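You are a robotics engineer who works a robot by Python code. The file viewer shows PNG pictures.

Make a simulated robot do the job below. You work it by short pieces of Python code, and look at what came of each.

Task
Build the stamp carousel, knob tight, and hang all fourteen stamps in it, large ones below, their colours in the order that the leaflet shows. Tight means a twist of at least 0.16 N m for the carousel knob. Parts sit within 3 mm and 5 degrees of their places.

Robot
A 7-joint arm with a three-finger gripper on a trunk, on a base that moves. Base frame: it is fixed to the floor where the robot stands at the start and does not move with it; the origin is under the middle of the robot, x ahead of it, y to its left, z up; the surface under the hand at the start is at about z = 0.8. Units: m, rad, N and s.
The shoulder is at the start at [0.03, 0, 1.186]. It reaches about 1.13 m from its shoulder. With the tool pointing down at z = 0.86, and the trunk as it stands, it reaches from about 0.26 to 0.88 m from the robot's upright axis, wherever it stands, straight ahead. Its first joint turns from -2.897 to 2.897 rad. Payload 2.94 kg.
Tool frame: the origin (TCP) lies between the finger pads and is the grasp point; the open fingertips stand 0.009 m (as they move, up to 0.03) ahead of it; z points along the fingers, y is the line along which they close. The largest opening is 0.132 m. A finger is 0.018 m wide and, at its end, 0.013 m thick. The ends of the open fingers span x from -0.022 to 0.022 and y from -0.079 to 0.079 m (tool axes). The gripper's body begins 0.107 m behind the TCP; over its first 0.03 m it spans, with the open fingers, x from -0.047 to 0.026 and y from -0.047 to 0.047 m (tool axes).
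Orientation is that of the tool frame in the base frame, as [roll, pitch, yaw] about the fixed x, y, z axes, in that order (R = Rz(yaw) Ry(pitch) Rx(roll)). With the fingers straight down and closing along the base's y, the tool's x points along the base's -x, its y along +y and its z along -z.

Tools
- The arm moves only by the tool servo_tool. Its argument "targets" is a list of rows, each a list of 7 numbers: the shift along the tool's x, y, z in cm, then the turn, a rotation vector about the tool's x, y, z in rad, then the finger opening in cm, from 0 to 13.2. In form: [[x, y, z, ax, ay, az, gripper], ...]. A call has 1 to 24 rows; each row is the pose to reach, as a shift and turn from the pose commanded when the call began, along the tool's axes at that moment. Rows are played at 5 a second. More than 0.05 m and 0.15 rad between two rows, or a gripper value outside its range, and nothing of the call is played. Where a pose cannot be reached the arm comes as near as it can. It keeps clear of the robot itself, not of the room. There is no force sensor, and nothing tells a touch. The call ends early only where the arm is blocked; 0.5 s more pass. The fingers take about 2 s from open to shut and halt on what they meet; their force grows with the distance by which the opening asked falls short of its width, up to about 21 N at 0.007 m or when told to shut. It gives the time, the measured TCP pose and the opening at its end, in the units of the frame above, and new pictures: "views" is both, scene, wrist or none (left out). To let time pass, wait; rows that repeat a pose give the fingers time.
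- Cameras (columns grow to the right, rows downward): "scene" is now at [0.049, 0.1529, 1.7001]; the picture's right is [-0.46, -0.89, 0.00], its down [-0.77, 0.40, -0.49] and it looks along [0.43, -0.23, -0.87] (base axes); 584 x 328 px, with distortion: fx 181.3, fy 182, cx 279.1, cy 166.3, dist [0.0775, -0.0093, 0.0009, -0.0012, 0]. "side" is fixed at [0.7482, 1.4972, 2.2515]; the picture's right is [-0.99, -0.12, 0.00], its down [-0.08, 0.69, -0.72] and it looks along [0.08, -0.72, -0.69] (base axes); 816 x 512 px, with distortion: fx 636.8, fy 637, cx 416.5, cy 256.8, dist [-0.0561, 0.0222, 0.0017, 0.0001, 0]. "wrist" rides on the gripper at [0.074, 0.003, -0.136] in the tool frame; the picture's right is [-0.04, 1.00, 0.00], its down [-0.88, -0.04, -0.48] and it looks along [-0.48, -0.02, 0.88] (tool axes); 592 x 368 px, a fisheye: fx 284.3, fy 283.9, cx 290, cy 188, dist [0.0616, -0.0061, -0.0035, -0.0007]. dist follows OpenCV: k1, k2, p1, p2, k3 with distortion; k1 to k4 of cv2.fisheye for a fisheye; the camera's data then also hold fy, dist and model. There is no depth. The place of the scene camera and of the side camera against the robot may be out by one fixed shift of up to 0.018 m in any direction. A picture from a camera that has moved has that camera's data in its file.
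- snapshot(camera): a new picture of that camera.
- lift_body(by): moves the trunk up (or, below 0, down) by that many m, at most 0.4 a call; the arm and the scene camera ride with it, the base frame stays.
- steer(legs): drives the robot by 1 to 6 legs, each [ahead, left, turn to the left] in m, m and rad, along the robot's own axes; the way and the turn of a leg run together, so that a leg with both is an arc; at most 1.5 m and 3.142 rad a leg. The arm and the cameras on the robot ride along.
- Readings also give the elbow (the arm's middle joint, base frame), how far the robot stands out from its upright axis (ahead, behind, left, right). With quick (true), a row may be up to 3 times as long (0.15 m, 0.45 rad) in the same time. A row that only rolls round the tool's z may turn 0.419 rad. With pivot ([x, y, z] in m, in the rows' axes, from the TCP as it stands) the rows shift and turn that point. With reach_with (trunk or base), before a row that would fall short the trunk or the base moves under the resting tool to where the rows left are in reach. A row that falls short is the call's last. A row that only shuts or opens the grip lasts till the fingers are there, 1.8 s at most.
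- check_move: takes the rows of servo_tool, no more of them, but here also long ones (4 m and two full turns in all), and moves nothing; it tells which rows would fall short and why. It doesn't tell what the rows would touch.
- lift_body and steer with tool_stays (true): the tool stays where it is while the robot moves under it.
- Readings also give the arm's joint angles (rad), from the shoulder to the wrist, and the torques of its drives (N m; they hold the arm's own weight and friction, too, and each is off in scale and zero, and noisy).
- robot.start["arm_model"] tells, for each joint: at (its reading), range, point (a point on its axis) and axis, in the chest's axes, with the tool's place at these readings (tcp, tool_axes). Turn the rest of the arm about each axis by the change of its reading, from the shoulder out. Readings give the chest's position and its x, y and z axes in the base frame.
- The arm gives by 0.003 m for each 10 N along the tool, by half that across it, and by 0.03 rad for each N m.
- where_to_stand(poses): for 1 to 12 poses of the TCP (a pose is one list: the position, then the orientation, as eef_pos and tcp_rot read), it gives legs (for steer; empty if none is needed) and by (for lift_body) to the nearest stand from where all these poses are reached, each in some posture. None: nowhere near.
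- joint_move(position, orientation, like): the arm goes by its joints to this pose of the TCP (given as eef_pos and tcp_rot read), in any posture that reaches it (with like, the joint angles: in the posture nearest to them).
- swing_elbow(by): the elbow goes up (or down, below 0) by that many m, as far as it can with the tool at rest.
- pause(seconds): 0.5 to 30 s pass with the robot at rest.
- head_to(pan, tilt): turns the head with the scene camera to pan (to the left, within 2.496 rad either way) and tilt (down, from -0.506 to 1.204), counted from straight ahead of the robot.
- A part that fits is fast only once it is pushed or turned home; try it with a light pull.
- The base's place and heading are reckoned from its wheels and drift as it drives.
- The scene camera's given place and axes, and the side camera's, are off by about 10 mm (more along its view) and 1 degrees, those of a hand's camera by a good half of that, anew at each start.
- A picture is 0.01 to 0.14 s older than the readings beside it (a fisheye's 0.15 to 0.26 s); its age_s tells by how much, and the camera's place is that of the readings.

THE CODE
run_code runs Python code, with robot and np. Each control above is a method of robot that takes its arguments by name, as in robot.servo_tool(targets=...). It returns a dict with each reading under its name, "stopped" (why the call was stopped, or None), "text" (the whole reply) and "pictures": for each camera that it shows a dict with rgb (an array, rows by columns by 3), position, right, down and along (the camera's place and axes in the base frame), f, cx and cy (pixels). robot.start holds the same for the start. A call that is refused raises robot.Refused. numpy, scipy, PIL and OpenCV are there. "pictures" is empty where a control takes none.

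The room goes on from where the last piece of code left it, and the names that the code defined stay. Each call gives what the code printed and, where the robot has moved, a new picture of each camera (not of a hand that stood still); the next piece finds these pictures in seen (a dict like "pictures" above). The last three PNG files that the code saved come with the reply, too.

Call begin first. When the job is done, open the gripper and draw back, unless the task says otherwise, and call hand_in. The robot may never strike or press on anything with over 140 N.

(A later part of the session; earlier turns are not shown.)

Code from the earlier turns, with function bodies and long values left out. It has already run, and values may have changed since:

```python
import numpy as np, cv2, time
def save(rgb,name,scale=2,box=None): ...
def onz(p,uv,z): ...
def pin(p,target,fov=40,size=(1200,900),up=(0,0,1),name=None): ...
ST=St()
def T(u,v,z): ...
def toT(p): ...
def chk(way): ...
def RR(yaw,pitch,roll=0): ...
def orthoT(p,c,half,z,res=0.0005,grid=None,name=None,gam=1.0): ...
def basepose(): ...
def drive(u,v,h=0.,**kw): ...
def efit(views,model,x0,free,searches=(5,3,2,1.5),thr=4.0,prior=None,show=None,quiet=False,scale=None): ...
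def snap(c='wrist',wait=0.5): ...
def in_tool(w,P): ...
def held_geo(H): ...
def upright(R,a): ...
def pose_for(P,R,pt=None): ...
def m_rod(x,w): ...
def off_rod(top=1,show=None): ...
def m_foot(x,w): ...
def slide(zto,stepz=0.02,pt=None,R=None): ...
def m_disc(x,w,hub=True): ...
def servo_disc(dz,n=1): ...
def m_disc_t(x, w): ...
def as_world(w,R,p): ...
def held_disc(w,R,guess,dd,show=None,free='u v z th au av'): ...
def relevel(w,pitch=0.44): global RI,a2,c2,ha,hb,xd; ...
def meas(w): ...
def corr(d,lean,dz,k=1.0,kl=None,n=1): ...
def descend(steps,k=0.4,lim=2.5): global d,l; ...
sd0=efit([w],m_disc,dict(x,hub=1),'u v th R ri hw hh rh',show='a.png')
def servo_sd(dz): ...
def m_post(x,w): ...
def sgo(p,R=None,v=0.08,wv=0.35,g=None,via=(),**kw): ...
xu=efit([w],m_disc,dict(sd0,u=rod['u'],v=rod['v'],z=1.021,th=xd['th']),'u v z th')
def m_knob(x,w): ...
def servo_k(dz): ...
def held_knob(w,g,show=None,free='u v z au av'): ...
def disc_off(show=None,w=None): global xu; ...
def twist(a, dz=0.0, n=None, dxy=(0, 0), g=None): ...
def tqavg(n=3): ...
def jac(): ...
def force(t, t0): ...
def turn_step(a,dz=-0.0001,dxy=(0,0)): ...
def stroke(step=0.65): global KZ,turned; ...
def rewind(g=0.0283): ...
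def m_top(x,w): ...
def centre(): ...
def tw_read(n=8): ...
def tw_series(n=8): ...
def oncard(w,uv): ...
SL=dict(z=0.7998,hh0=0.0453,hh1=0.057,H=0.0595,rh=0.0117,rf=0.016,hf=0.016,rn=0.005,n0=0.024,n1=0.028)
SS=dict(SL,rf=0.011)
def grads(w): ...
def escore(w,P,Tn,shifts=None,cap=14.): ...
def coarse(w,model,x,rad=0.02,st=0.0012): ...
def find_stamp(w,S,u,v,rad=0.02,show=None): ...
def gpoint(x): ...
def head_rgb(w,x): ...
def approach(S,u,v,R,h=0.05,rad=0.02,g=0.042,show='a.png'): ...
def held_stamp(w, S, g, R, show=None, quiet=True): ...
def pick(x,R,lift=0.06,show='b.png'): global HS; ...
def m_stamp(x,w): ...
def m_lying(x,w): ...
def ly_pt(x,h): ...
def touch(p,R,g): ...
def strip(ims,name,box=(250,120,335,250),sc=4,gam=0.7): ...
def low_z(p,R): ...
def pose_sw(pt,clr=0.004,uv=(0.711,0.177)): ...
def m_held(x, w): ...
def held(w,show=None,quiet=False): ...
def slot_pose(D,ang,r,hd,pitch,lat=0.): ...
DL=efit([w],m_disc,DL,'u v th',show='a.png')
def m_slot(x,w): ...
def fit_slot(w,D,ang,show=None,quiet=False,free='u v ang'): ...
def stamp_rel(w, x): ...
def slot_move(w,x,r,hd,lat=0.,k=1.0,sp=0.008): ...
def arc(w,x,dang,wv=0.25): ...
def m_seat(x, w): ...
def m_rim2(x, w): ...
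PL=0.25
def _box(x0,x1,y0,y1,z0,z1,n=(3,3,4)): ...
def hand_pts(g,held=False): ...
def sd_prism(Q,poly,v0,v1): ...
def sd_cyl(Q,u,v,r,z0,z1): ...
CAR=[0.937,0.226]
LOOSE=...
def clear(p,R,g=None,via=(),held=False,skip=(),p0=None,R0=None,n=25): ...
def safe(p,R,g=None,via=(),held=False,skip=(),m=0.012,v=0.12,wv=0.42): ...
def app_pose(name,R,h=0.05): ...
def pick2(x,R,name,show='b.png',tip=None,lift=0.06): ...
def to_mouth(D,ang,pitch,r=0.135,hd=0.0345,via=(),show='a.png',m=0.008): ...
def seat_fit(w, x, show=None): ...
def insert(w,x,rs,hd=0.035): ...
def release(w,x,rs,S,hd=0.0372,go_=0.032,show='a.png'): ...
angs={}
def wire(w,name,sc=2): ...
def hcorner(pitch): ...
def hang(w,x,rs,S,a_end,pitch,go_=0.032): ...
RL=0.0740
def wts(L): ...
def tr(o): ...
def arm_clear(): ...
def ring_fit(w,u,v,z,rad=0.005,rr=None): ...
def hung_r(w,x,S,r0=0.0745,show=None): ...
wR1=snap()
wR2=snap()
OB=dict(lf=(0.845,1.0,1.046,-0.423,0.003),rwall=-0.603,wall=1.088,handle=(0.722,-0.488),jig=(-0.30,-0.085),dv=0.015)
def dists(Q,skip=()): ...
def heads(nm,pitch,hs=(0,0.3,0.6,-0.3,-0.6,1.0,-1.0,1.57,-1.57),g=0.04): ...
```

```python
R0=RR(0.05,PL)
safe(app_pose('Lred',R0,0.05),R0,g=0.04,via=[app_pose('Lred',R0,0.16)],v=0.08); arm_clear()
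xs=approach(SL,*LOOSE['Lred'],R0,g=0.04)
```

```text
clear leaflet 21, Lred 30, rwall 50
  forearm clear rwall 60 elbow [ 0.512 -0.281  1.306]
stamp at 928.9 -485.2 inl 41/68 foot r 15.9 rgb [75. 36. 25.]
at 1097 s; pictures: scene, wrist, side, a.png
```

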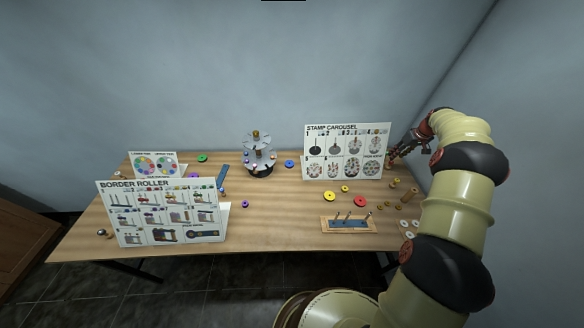

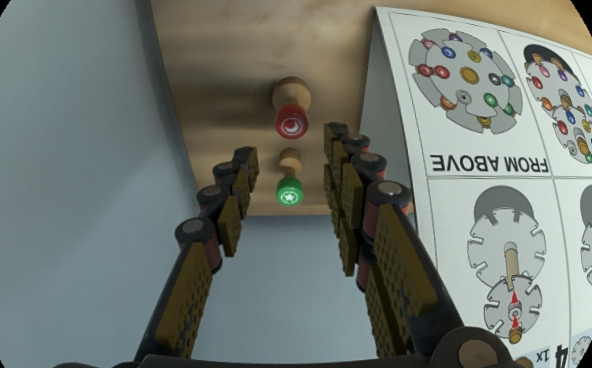

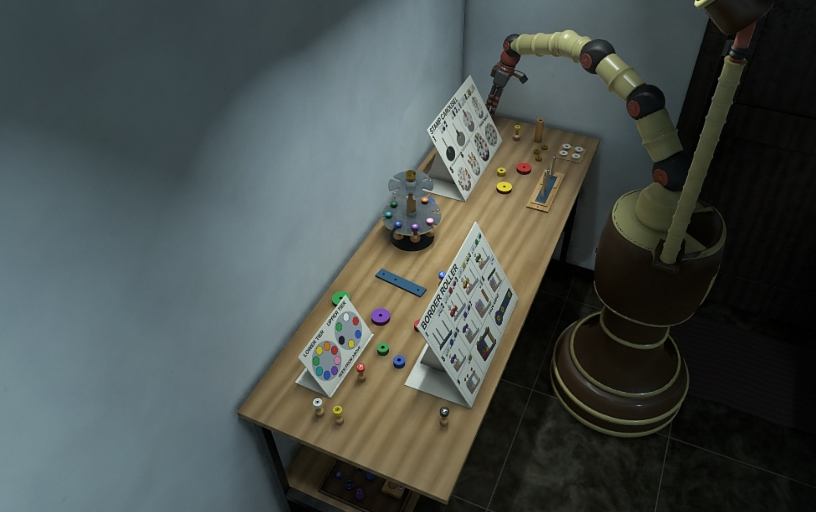

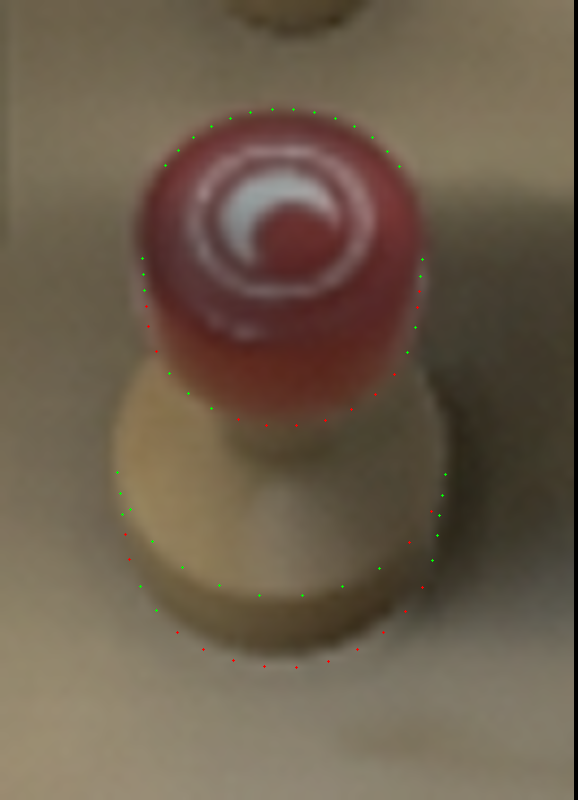

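```python
wFA=snap()
xs=pick2(xs,R0,'Lred',lift=0.06)
safe(T(0.80,-0.45,1.03),R0,held=True,via=[T(0.90,-0.487,1.0)],v=0.1)
safe(T(0.76,0.06,1.02),RR(0.3,PL),held=True,via=[T(0.76,-0.3,1.04)])
CAR[:]=[0.935,0.24]; DL.update(u=0.935,v=0.24)
a_=angs['pink']+np.pi/4
p,R=slot_pose(DL,a_,0.16,0.0345,PL); safe(p,R,held=True); arm_clear()
w=snap()
c=coarse(w,m_slot,dict(DL,ang=a_/100),0.02)[0]
x=efit([w],m_slot,c,'u v ang',searches=(4,3,2,1.5),show='a.png'); print(stamp_rel(w,x)*1e3)
```

```text
clear leaflet 21, table 39, Sgreen 40
  to go [  0.6  -0.2 -18.8] inl 33/68
  to go [-0.5  0.7  1. ] inl 35/68
  width 0.024 0.024 g before [ 0.2  0.7 19.4] fit [ 1.1  0.  19.3] lean -0.024 -0.009 inl 32
  g [ 1.2  0.1 18.9]
  clear leaflet 29, Sgreen 43, rwall 59
  clear handle 79, Lyellow 93, rwall 99
  clear lower 37, table 63, upper 73
  forearm clear upper 165 elbow [ 0.415 -0.003  1.426]
u=932.5(0.2) v=240.0(0.2) ang=37.3(0.0) | inl 33/34 med 0.09
[156.5437  -3.28    36.3867]
at 1117 s; pictures: scene, wrist, side, b.png, a.png
```

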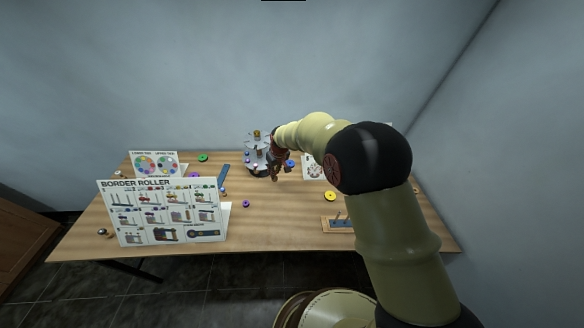

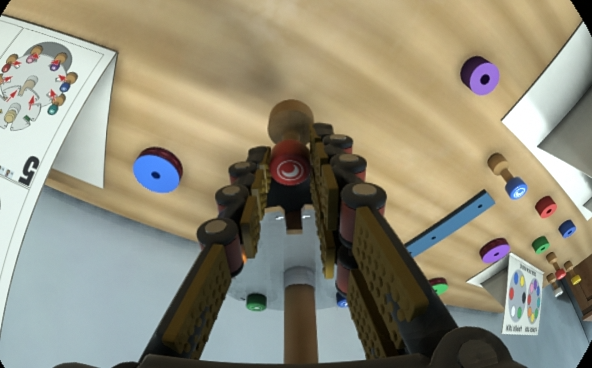

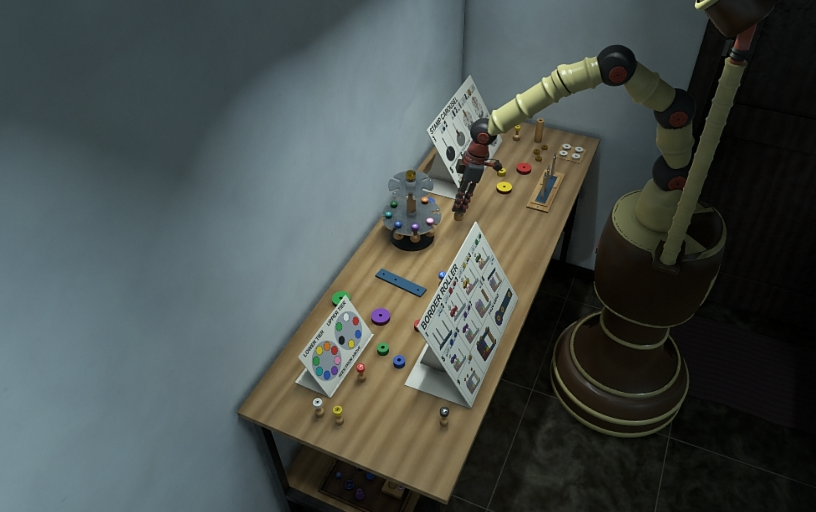

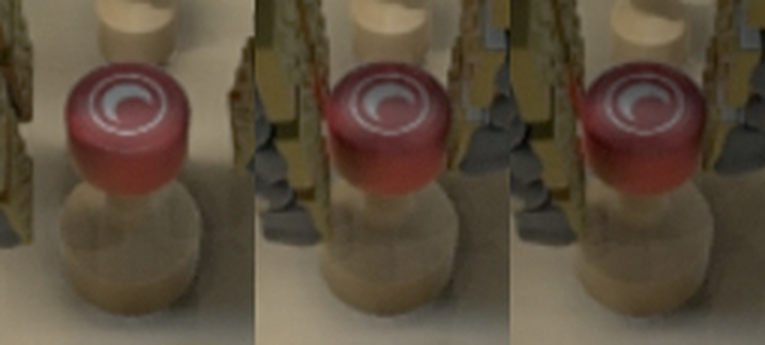

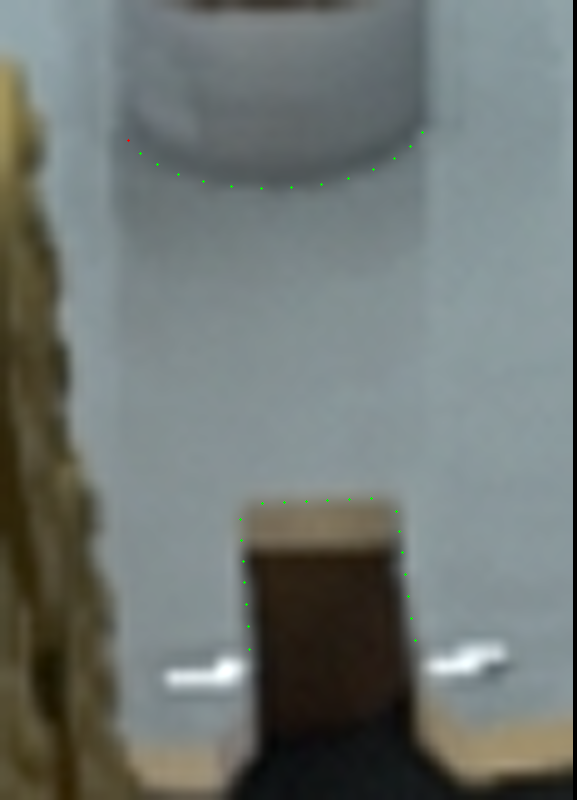

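```python
DL.update(u=x['u'],v=x['v']); CAR[:]=[x['u'],x['v']]
w,x=to_mouth(DL,x['ang']*100,PL,show=None)
angs['red']=hang(w,x,RL,SL,np.radians(137),PL); arm_clear()
safe(T(0.79,0.25,1.02),RR(0,PL),m=0.005)
Ry_=RR(0,PL)
safe(T(0.78,-0.44,1.02),Ry_,via=[T(0.76,0.1,1.03),T(0.76,-0.3,1.03)],g=0.04)
safe(app_pose('Lyellow',Ry_,0.05),Ry_); arm_clear()
xs=approach(SL,*LOOSE['Lyellow'],Ry_,g=0.04,show='c.png')
```

```text
clear lower 12, upper 48, table 61
u=932.9(0.8) v=240.2(0.6) z=897.9(0.8) ang=37.3(0.0) | inl 32/34 med 0.12
  rel [136.6  -0.   33. ] ang 213.7
  corner h 38.1
  mouth [117.9  -0.5  32.2] inl 30 ang 213.8
  seat [75.7  0.1 32.8] inl 44/54 disc 931.9 239.5 897.1 w 0.024
  seat [75.1 -1.  33.9] inl 38/54 disc 933.2 239.9 896.1 w 0.024
  seat [73.7 -1.5 35.4] inl 39/54 disc 933.1 240.7 896.9 w 0.024
  hung r 76.4 ang 136.0  disc 932.3 241.0 inl 46/54 ring 7.0 score 54
  hung r 73.5 ang 135.9  disc 932.2 240.7 inl 28/54 ring 7.0 score 85
  forearm clear border 147 elbow [0.469 0.125 1.343]
  clear upper 22, border 31, lower 35
  clear upper 48, lower 84, handle 92
  clear Lyellow 29, handle 53, leaflet 65
  forearm clear rwall 84 elbow [ 0.431 -0.256  1.387]
stamp at 804.2 -465.9 inl 48/68 foot r 15.9 rgb [94. 80. 25.]
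at 1144 s; pictures: scene, wrist, side, b.png, a.png, c.png
```

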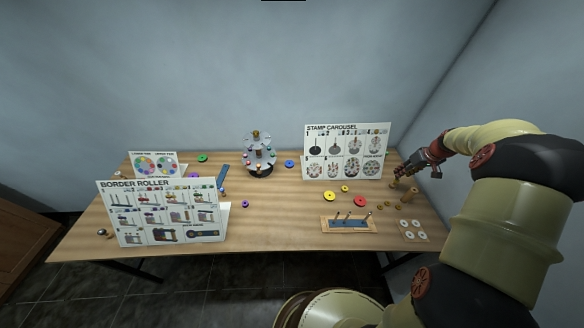

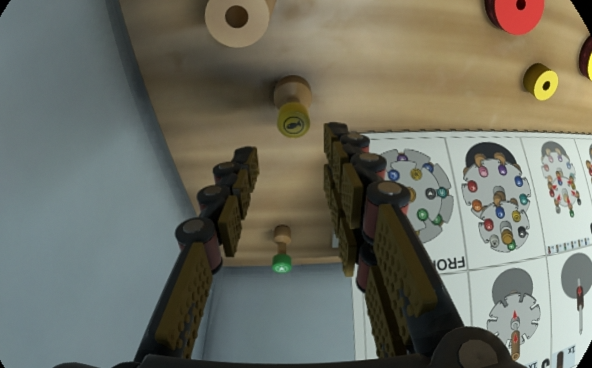

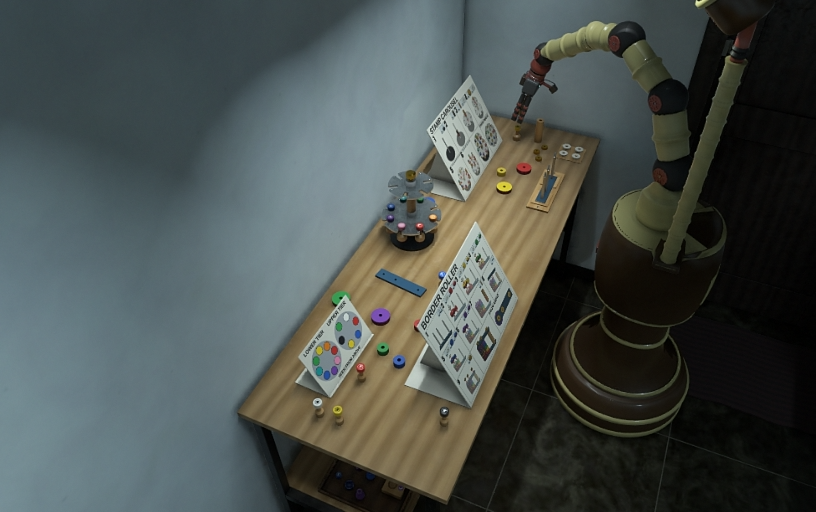

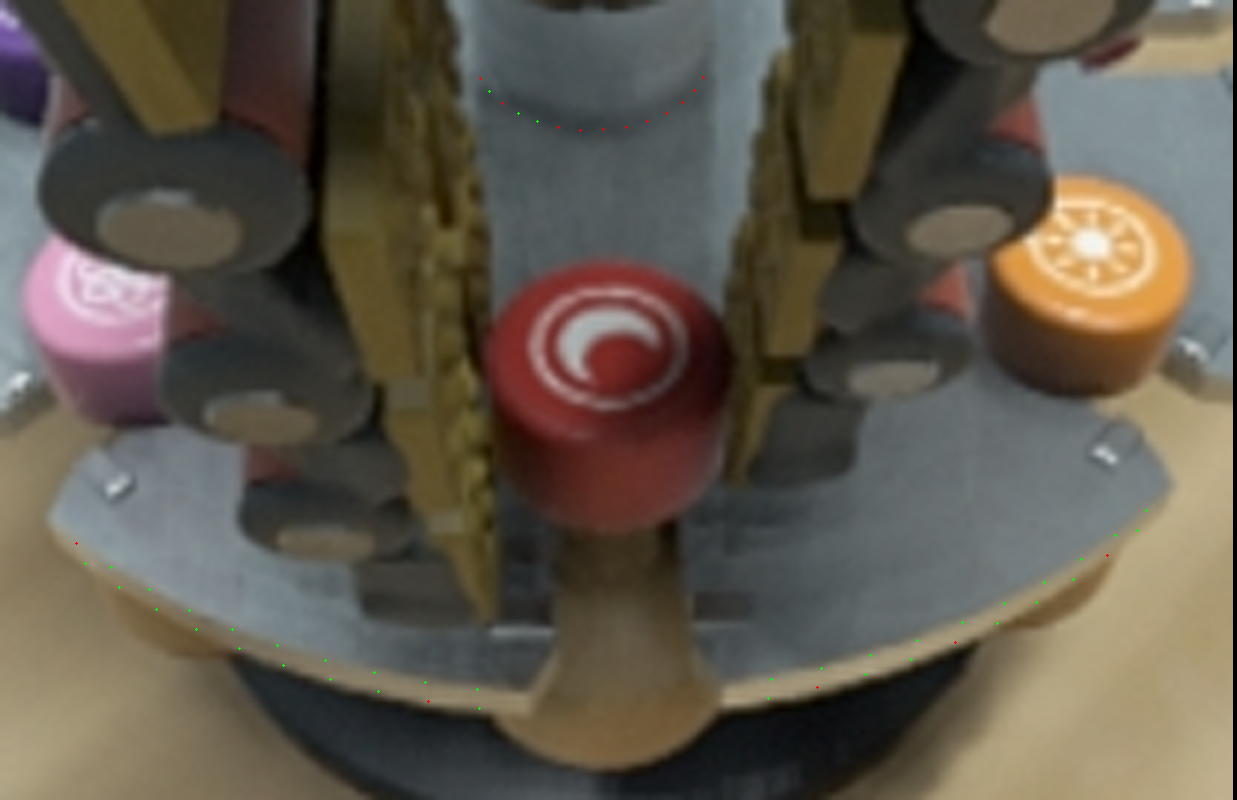

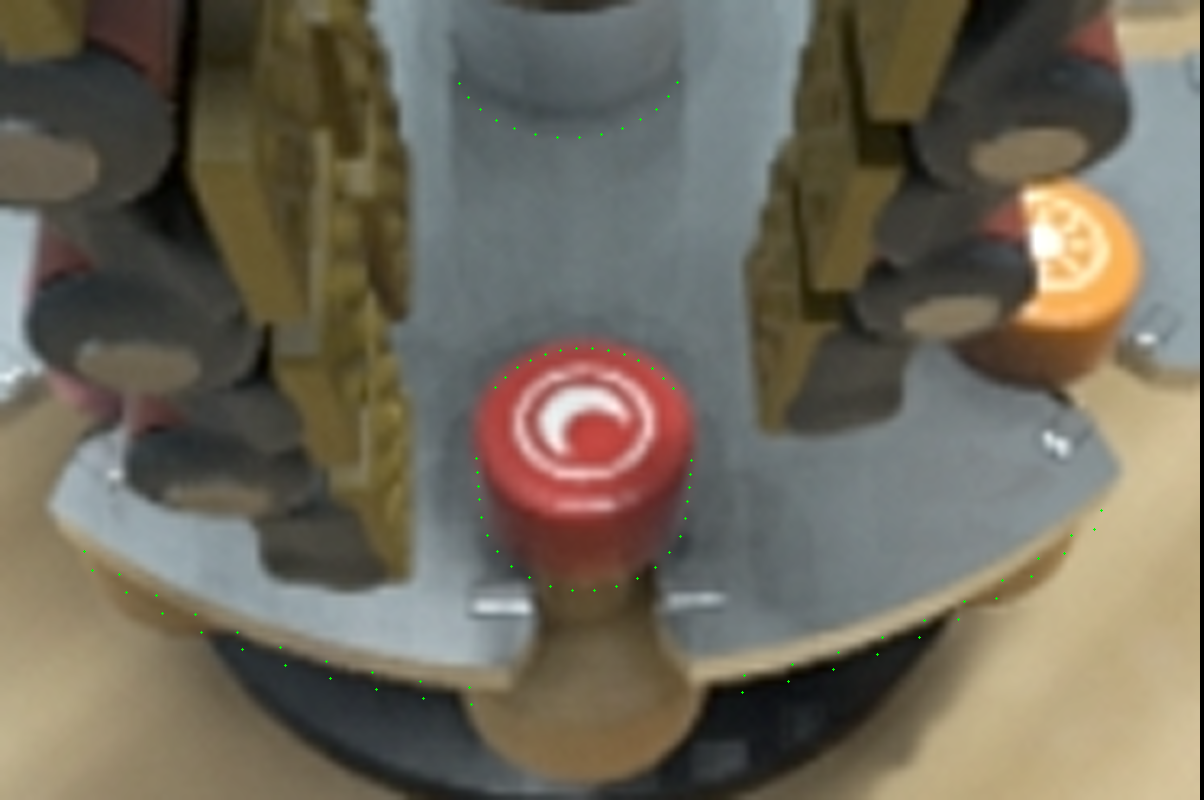

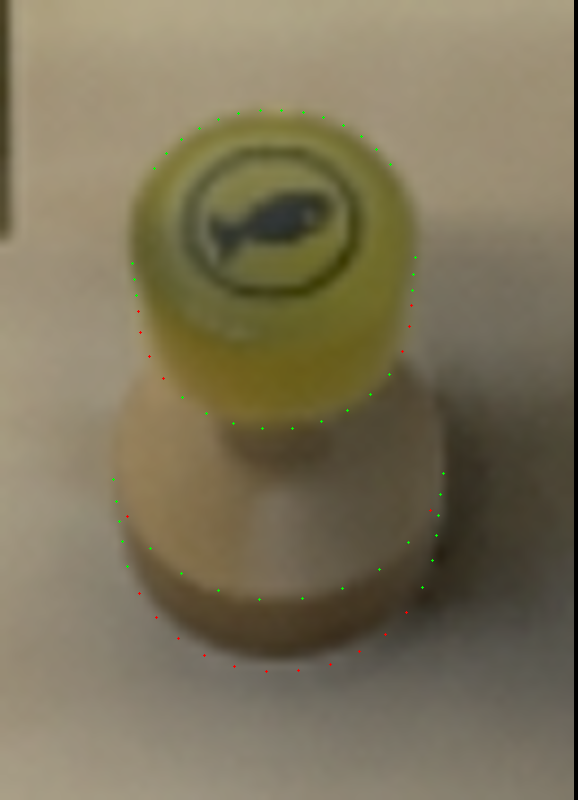

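```python
xs=pick2(xs,Ry_,'Lyellow',lift=0.07)
safe(T(0.76,0.06,1.0),RR(0.5,PL),held=True,via=[T(0.785,-0.43,1.0),T(0.76,-0.3,1.02)])
w,x=to_mouth(DL,angs['red']+np.pi/2+0.01,PL,r=0.138)
```

```text
clear table 39, handle 40, leaflet 41
  to go [  1.1   0.8 -18. ] inl 45/68
  to go [ 0.7 -0.5  0.6] inl 48/68
  width 0.0236 0.0236 g before [-0.8 -0.5 20.1] fit [-1.9  0.1 22.1] lean -0.006 0.011 inl 40
  g [-1.1  0.1 20.5]
  clear handle 53, leaflet 68, table 76
  clear lower 18, upper 54, table 63
u=932.7(0.7) v=240.2(0.9) z=898.5(0.9) ang=39.6(0.0) | inl 30/34 med 0.12
  rel [137.2   0.3  31.5] ang 226.9
at 1161 s; pictures: scene, wrist, side, b.png, a.png
```

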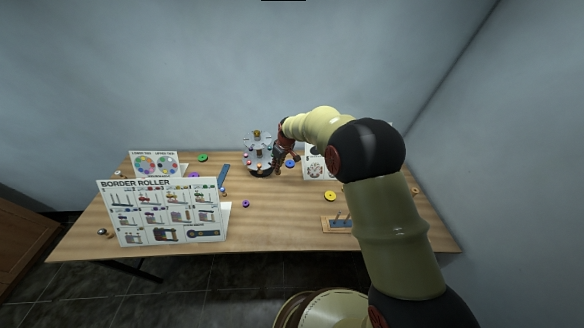

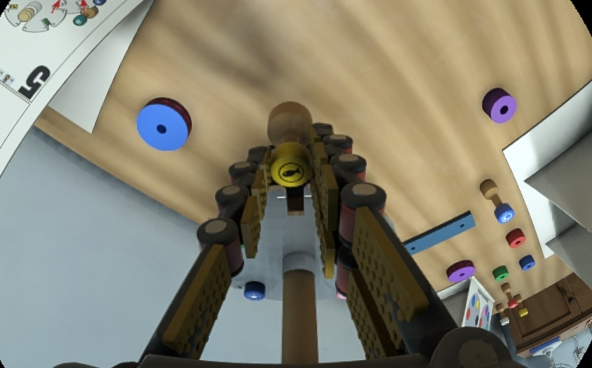

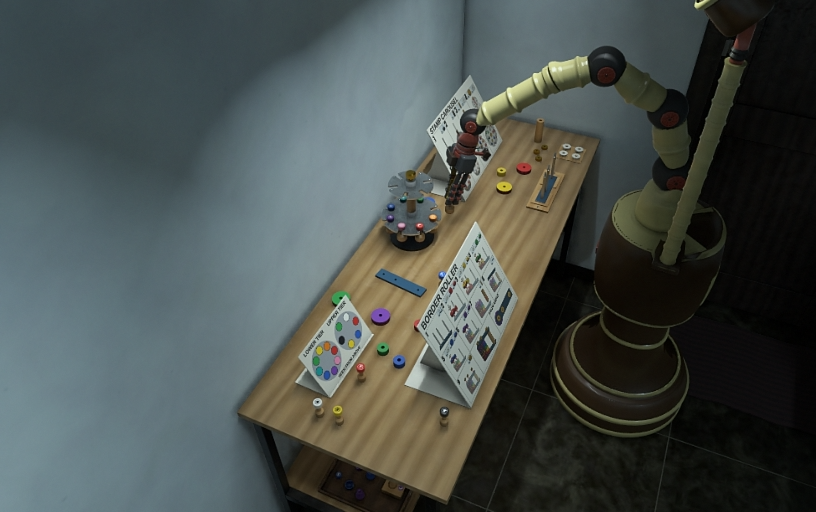

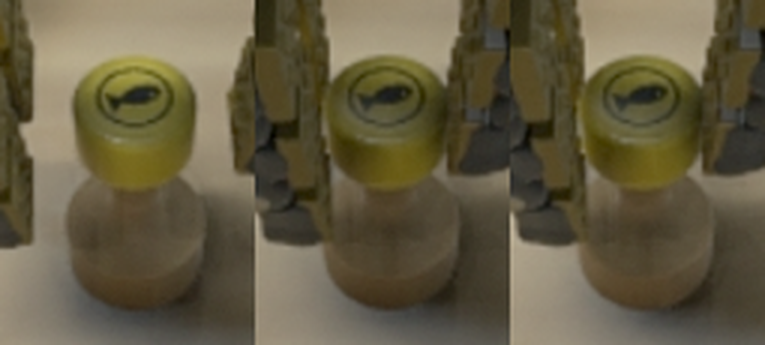

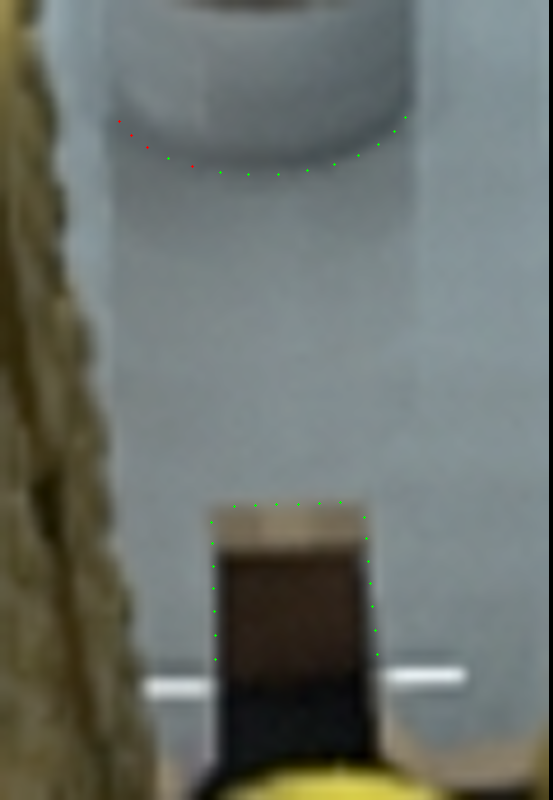

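```python
angs['yellow']=hang(w,x,RL,SL,None,PL)
safe(T(0.80,0.16,1.03),RR(0.3,PL),m=0.005)
safe(T(0.83,0.2,1.13),RR(0,0.0),g=0.11,via=[T(0.79,0.17,1.12)])
cam=lambda w: toT(w['position'])
VW=[]
for (u,v,z,hd_,pt) in ((0.88,0.24,1.125,0,-0.05),(0.96,0.17,1.125,1.3,-0.15),(0.96,0.31,1.125,-1.3,-0.15)):
    try:
        safe(T(u,v,z),RR(hd_,pt)); VW.append(snap()); print(cam(VW[-1]))
    except RuntimeError as e: print('skip',e); break
for i,k in enumerate(VW): orthoT(k,CAR,0.115,0.897+0.0157,res=0.0003,name='abc'[i]+'.png')
```

```text
corner h 39.1
  mouth [116.1  -0.1  34.9] inl 28 ang 226.8
  seat [77.7 -0.8 36.1] inl 42/54 disc 933.4 240.2 897.6 w 0.0236
  seat [74.7 -1.3 35.8] inl 45/54 disc 933.0 240.6 897.1 w 0.0236
  hung r 73.5 ang 227.8  disc 933.2 241.8 inl 38/54 ring 7.0 score 25
  hung r 73.8 ang 227.6  disc 931.8 239.7 inl 48/54 ring 7.0 score 30
  clear upper 27, lower 36, knob 76
  clear upper 50, knob 70, lower 96
  clear knob 50, upper 57, wall 138
[0.8206 0.2456 1.2583]
  clear knob 25, wall 49, upper 54
err [-0.0249  0.0485  0.    ]
clock: 1179.2
eef_pos: [0.9409, -0.0849, 1.125]
tcp_rot: [-3.131, -0.105, -2.85]
grip_width: 0.1097
joint angles: [-0.393, 1.162, -0.161, 0.326, -0.033, 1.904, -0.225]
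joint torques: [1.78, -38.23, -26.44, -14.34, 0.13, 0.46, -0.07]
elbow: [0.5647, -0.1072, 1.2591]
out of reach, approached as far as the arm can: row 8 (row 8: the arm is stretched; short by 0.005 m and 0.052 rad)
joints allow a turn about the tool's z of: [3.142, -2.618]
trunk travel left (down, up): [-0.148, 0.392]
robot x, y, heading: [0.1228, -0.1276, -0.317]
stands out: [0.839, 0.298, 0.374, 0.27]
chest position: [0.1314, -0.125, 1.085]
chest axes: [[0.9503, -0.3112, -0.0072], [0.3112, 0.9503, -0.0037], [0.008, 0.0013, 1.
skip stopped or short
at 1179 s; pictures: scene, wrist, side, a.png
```

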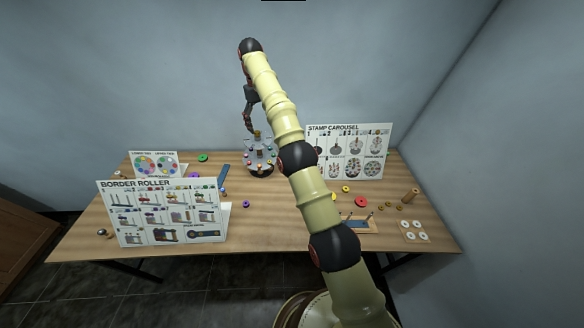

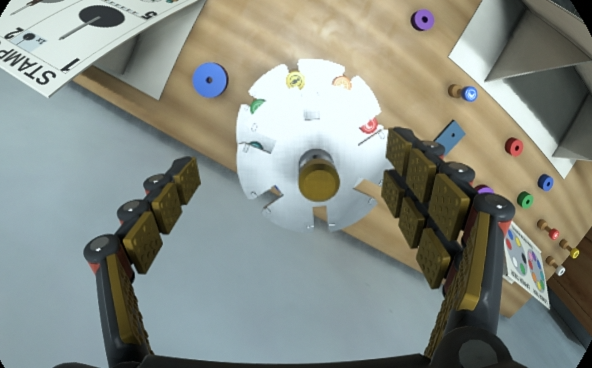

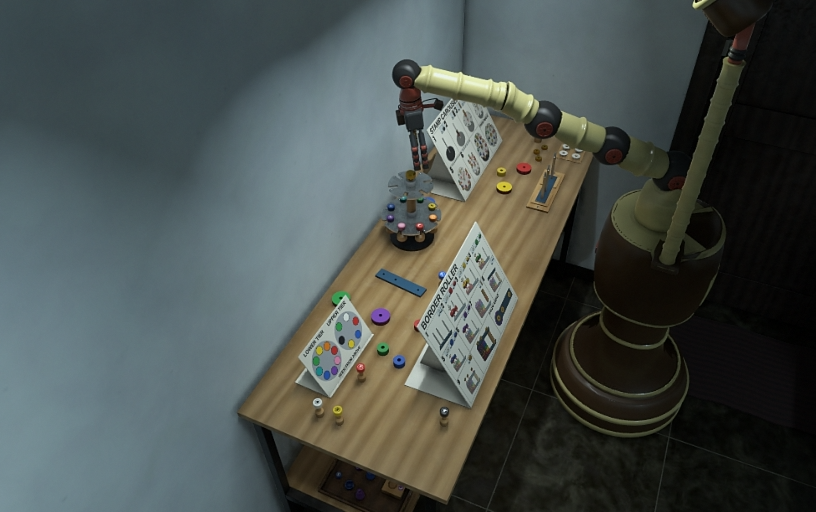

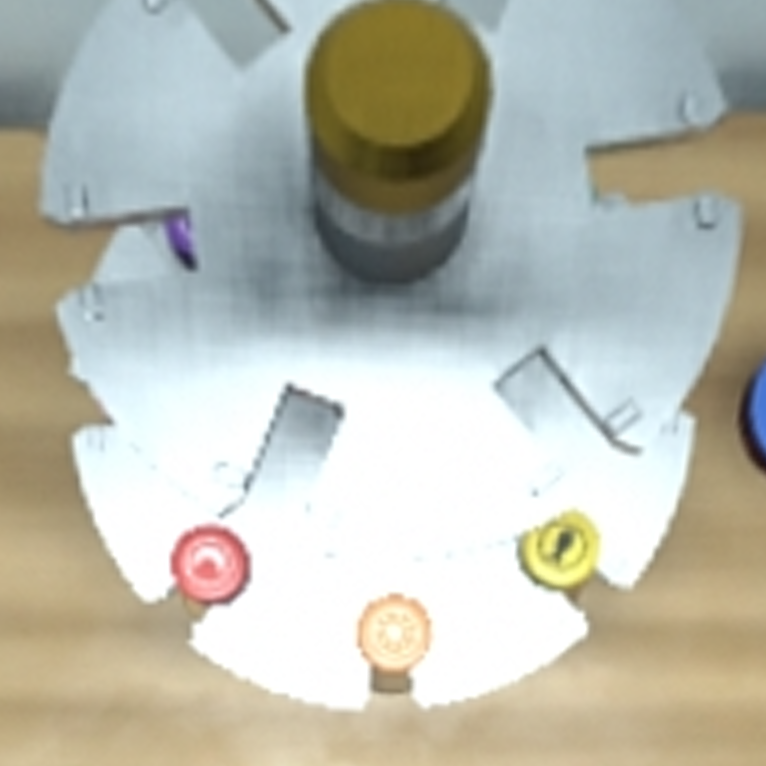

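```python
safe(T(0.80,0.15,1.13),RR(0.3,0.1),g=0.04)
for pt in (0.25,0.15): heads('Sgreen',pt,(0,0.15,0.3,0.5),g=0.036)
for pt in (0.25,0.15):
    R_=RR(0.15,pt); chk([(T(0.8,-0.46,1.13),R_),(app_pose('Sgreen',R_,0.2),R_),(app_pose('Sgreen',R_,0),R_)])
print(sd0,xu)
k=VW[0]; DU=dict(xu,u=CAR[0],v=CAR[1],z=1.0207,th=0.0048,au=0.,av=0.,hub=0,low=0)
DU=efit([k],m_disc,DU,'u v th',searches=(7,4,3,2,1.5),show='a.png')
```

```text
clear knob 29, upper 55, wall 86
Sgreen 0 [('leaflet', 18), ('rwall', 63), ('wall', 66)]
Sgreen 0.15 [('leaflet', 19), ('rwall', 50), ('wall', 69)]
Sgreen 0.3 [('leaflet', 21), ('rwall', 37), ('wall', 68)]
Sgreen 0.5 [('rwall', 18), ('leaflet', 21), ('wall', 63)]
Sgreen 0 [('leaflet', 13), ('wall', 62), ('rwall', 63)]
Sgreen 0.15 [('leaflet', 17), ('rwall', 55), ('wall', 58)]
Sgreen 0.3 [('leaflet', 17), ('rwall', 48), ('wall', 55)]
Sgreen 0.5 [('leaflet', 19), ('rwall', 26), ('wall', 51)]
would fall short: row 2, 3 (row 2: the arm is stretched; short by 0.021 m and 0.0 rad; another posture of the arm reaches the last pose; with reach_with the robot looks for a place from which the rows are in reach)
would fall short: row 2, 3 (row 2: the arm is stretched; short by 0.048 m and 0.0 rad; no clear posture reaches the last pose from here; it does with the base 0.1 m ahead and 0.0 to the left; it does with the tool turned by [-0.209, -0.157, -0.035] rad about the base axes; with reach_with the robot looks for a place from which the rows are in reach)
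{'u': np.float64(0.6715392316991997), 'v': np.float64(0.8715300557675992), 'z': 0.805, 'N': 6, 'th': np.float64(0.0053736118753254175), 'R': np.float64(0.07218979935121186), 'ri': np.float64(0.0415231185846514), 'hw': np.float64(0.006640148150319659), 't': 0.004, 'hh': 0.019, 'rh': 0.016, 'low': 0, '_n': 130, '_N': 162, '_med': 0.12313461746704743, 'hub': 1} {'u': np.float64(0.9388728187746426), 'v': np.float64(0.22360791514250433), 'z': np.float64(1.0186139497803175), 'N': 6, 'th': np.float64(0.004832372176905518), 'R': np.float64(0.07218979935121186), 'ri': np.float64(0.0415231185846514), 'hw': np.float64(0.006640148150319659), 't': 0.004, 'hh': 0.019, 'rh': 0.016, 'low': 0, '_n': 85, '_N': 162, '_med': 0.22518471354832226, 'hub': 1}
u=933.8(0.1) v=240.3(0.1) th=4.4(0.0) | inl 43/126 med 0.23
at 1182 s; pictures: scene, wrist, side, a.png
```

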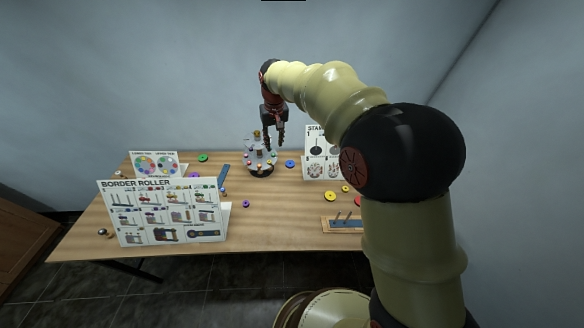

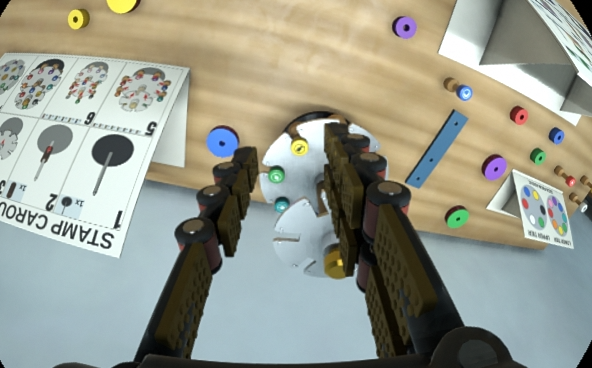

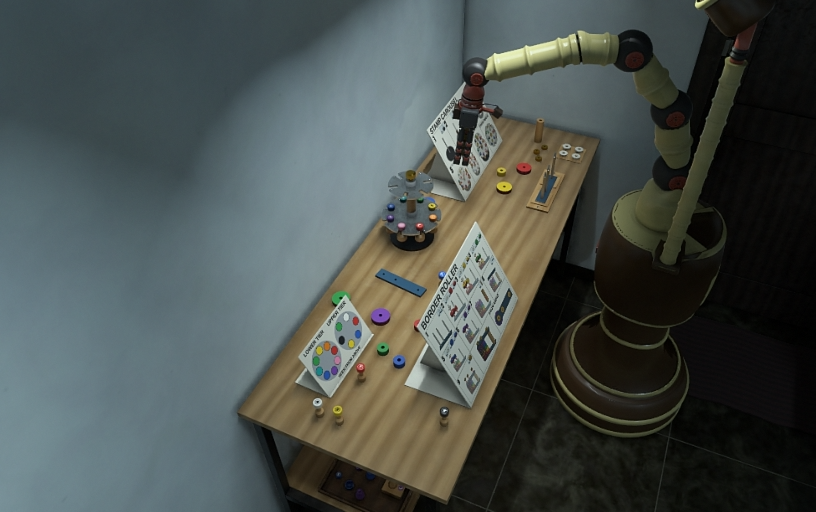

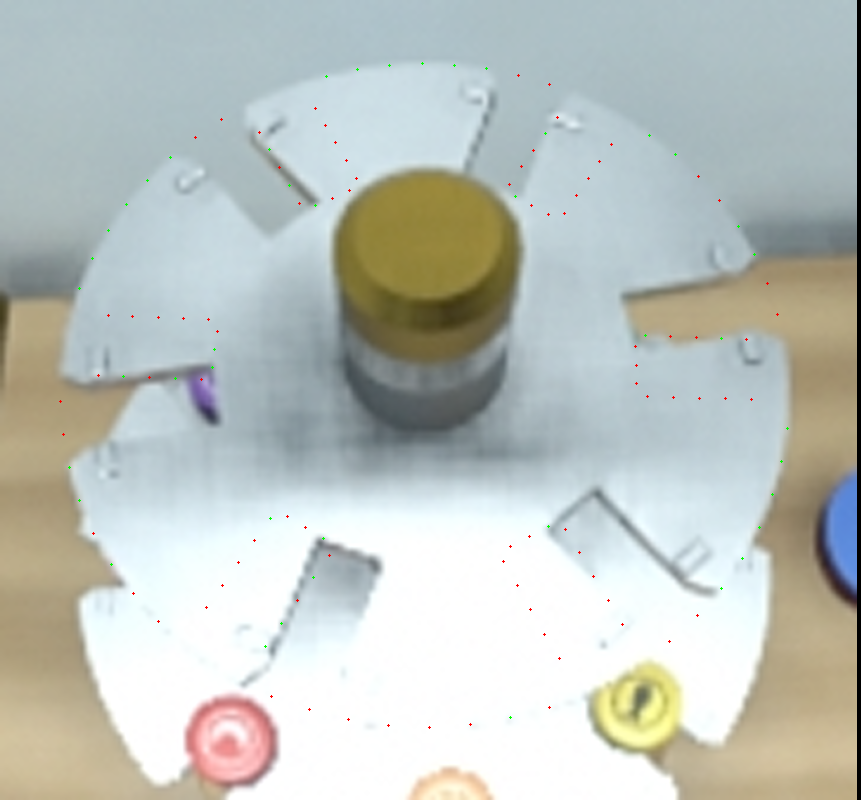

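```python
def fit_upper(w,D,show=None):
    best=None
    for th in np.arange(0,np.pi/3,0.04):
        x=efit([w],m_disc,dict(D,th=th/100),'th',searches=(2,),quiet=True)
        if best is None or x['_n']>best['_n']: best=x
    x=efit([w],m_disc,best,'u v th',searches=(3,2,1.5),show=show); print('upper slots at',np.degrees(x['th']*100)%60+np.arange(120,241,60)); return x
DU=fit_upper(VW[0],DU,'a.png')
safe(T(0.78,-0.25,1.12),RR(0,PL))
drive(0.160,-0.215,basepose()[2])
Rg=RR(0.2,PL)
safe(T(0.88,-0.485,1.05),Rg); w=snap()
k=find_stamp(w,SS,*LOOSE['Sgreen'],rad=0.02,show='b.png'); print(k['u'],k['v'],k['_n'])
sh=np.array([k['u'],k['v']])-LOOSE['Sgreen']; LOOSE['Sgreen']=(k['u'],k['v']); print(sh)
chk([(app_pose('Sgreen',Rg,0.07),Rg),(app_pose('Sgreen',Rg,0),Rg)]);
```

```text
u=933.9(0.1) v=240.4(0.1) th=6.7(0.0) | inl 107/126 med 0.20
upper slots at [158.4768 218.4768 278.4768]
  clear upper 86, knob 116, leaflet 177
base [ 0.1587 -0.218  -0.0005] tcp [ 0.7818 -0.3833  1.1202]
  clear rwall 49, leaflet 68, handle 165
0.9993738391142917 -0.48605769413628186 39
[0.0012 0.0018]
every row is in reach
at 1191 s; pictures: scene, wrist, side, a.png, b.png
```

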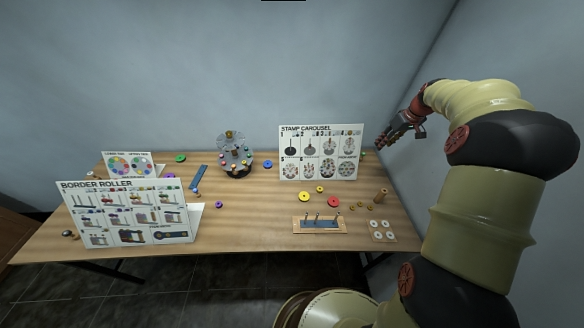

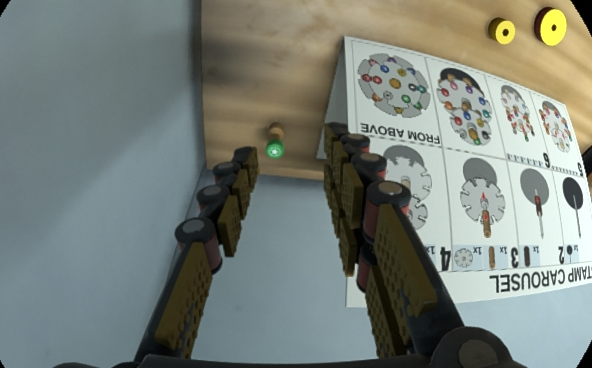

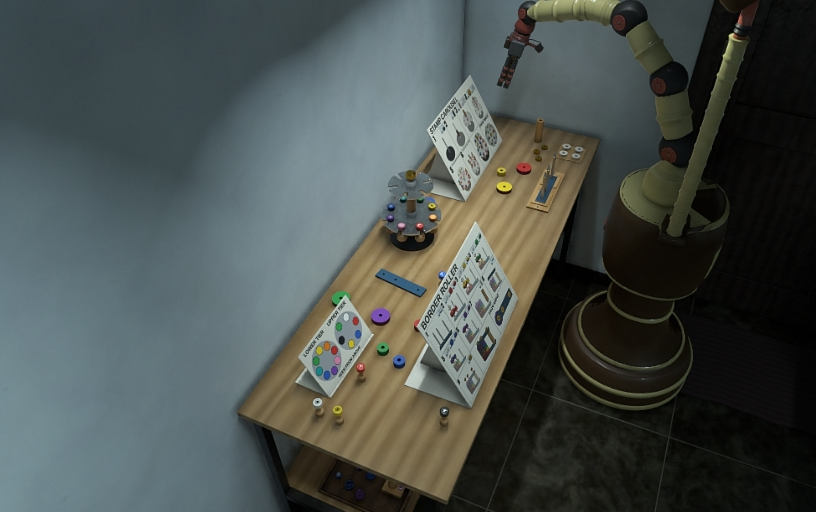

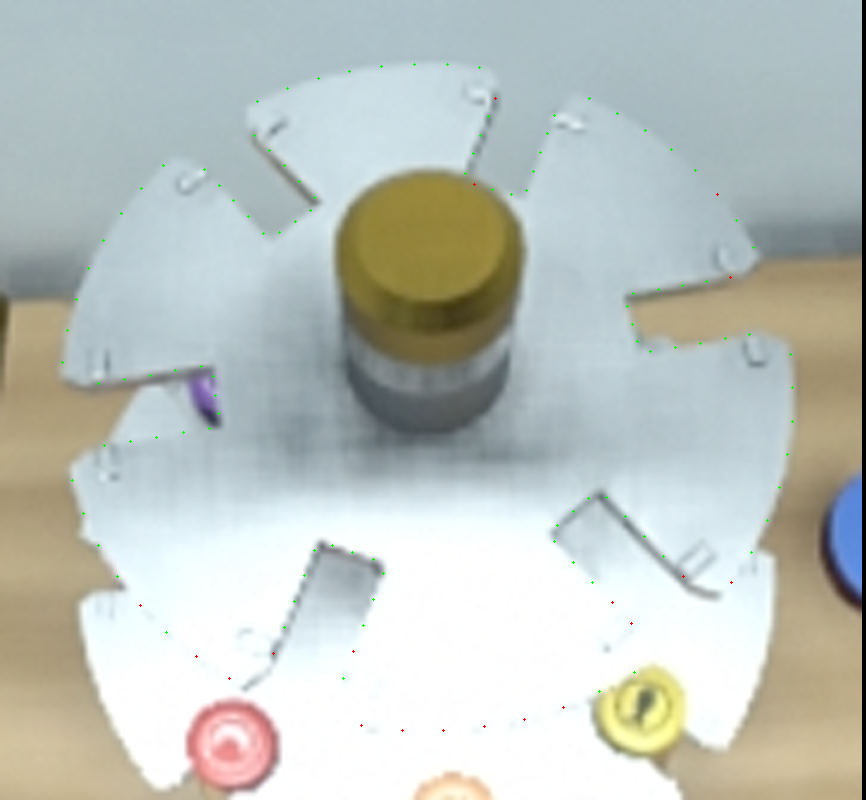

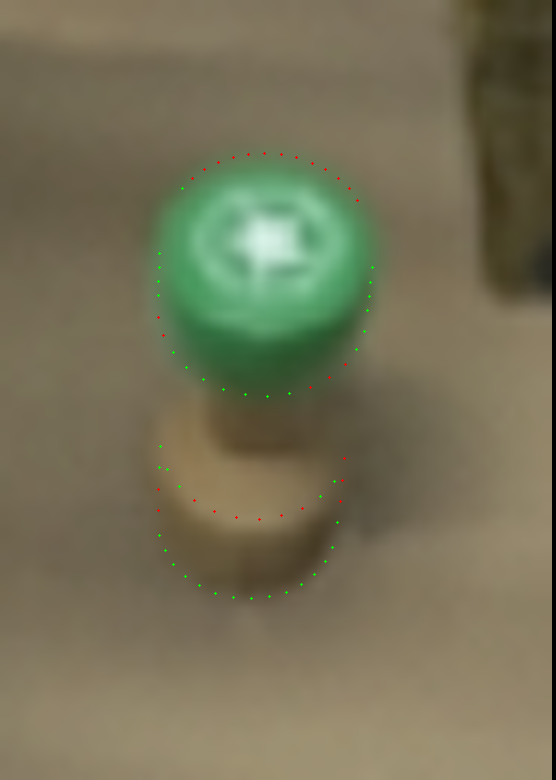

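```python
OB['lf']=(0.846,1.001,1.047,-0.423,0.005)
safe(app_pose('Sgreen',Rg,0.05),Rg,g=0.038,via=[app_pose('Sgreen',Rg,0.085)],v=0.07); arm_clear()
xs=approach(SS,*LOOSE['Sgreen'],Rg,g=0.038)
```

```text
clear leaflet 18, Sgreen 31, rwall 47
  forearm clear rwall 49 elbow [ 0.55  -0.352  1.298]
stamp at 999.3 -486.9 inl 41/68 foot r 11.5 rgb [37. 62. 31.]
at 1195 s; pictures: scene, wrist, side, a.png
```

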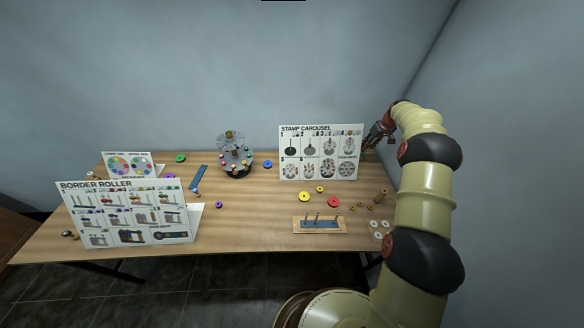

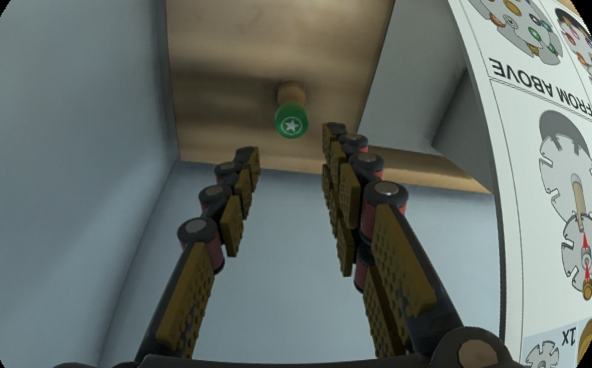

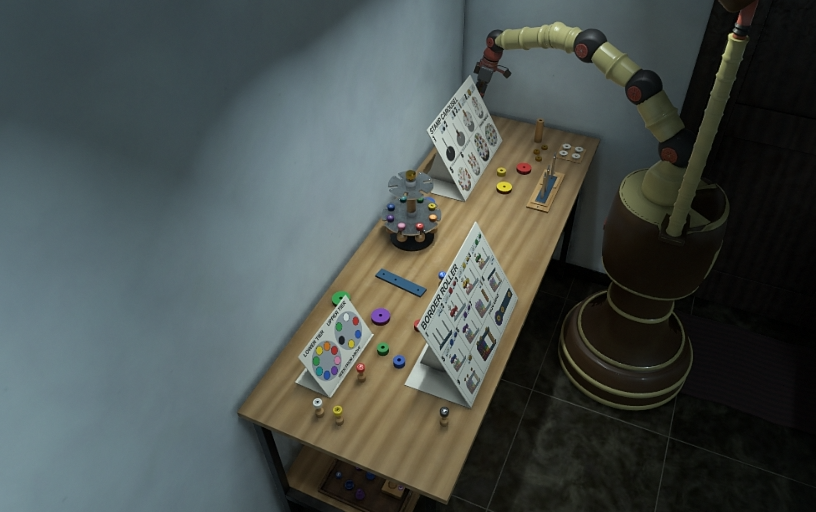

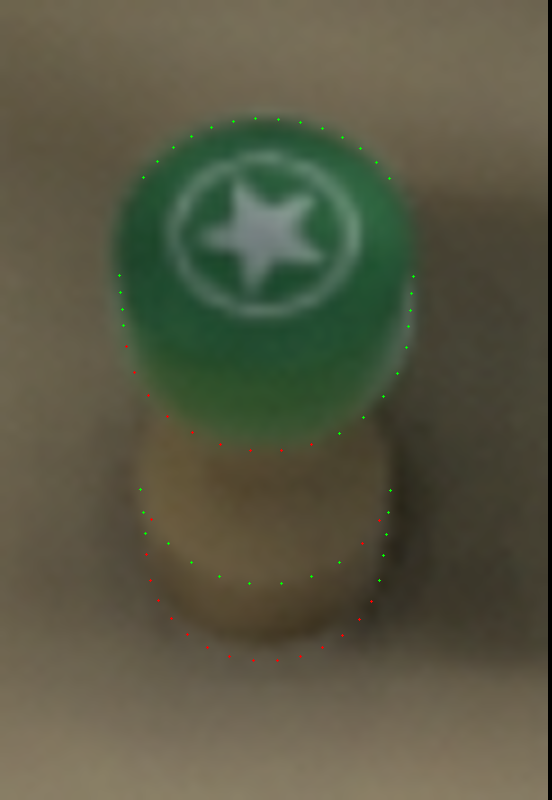

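```python
xs=pick2(xs,Rg,'Sgreen',lift=0.05)
safe(T(0.86,-0.48,1.04),Rg,held=True,via=[T(0.95,-0.49,0.98)],v=0.08)
safe(T(0.77,-0.36,1.18),RR(0,PL),held=True); arm_clear()
drive(0.160,0.585,0.0); print(ST.w)
w=snap(); save(w['rgb'],'a.png',2)
```

```text
clear leaflet 18, table 39, rwall 46
  to go [ -0.4  -0.1 -17.7] inl 36/68
  to go [-1.1  1.1 -2.4] inl 30/68
  to go [1.1 1.3 0.7] inl 29/68
  width 0.0236 0.0236 g before [-1.4  1.  20.2] fit [-2.9 -0.1 24.9] lean 0.0 -0.004 inl 38
  g [-1.4  0.  21.7]
  clear leaflet 17, rwall 45, table 55
  clear rwall 56, leaflet 71, handle 126
  forearm clear rwall 186 elbow [ 0.306 -0.249  1.506]
base [ 0.1654  0.5973 -0.0045] tcp [0.7737 0.4462 1.1772]
0.0236
at 1215 s; pictures: scene, wrist, side, b.png, a.png
```

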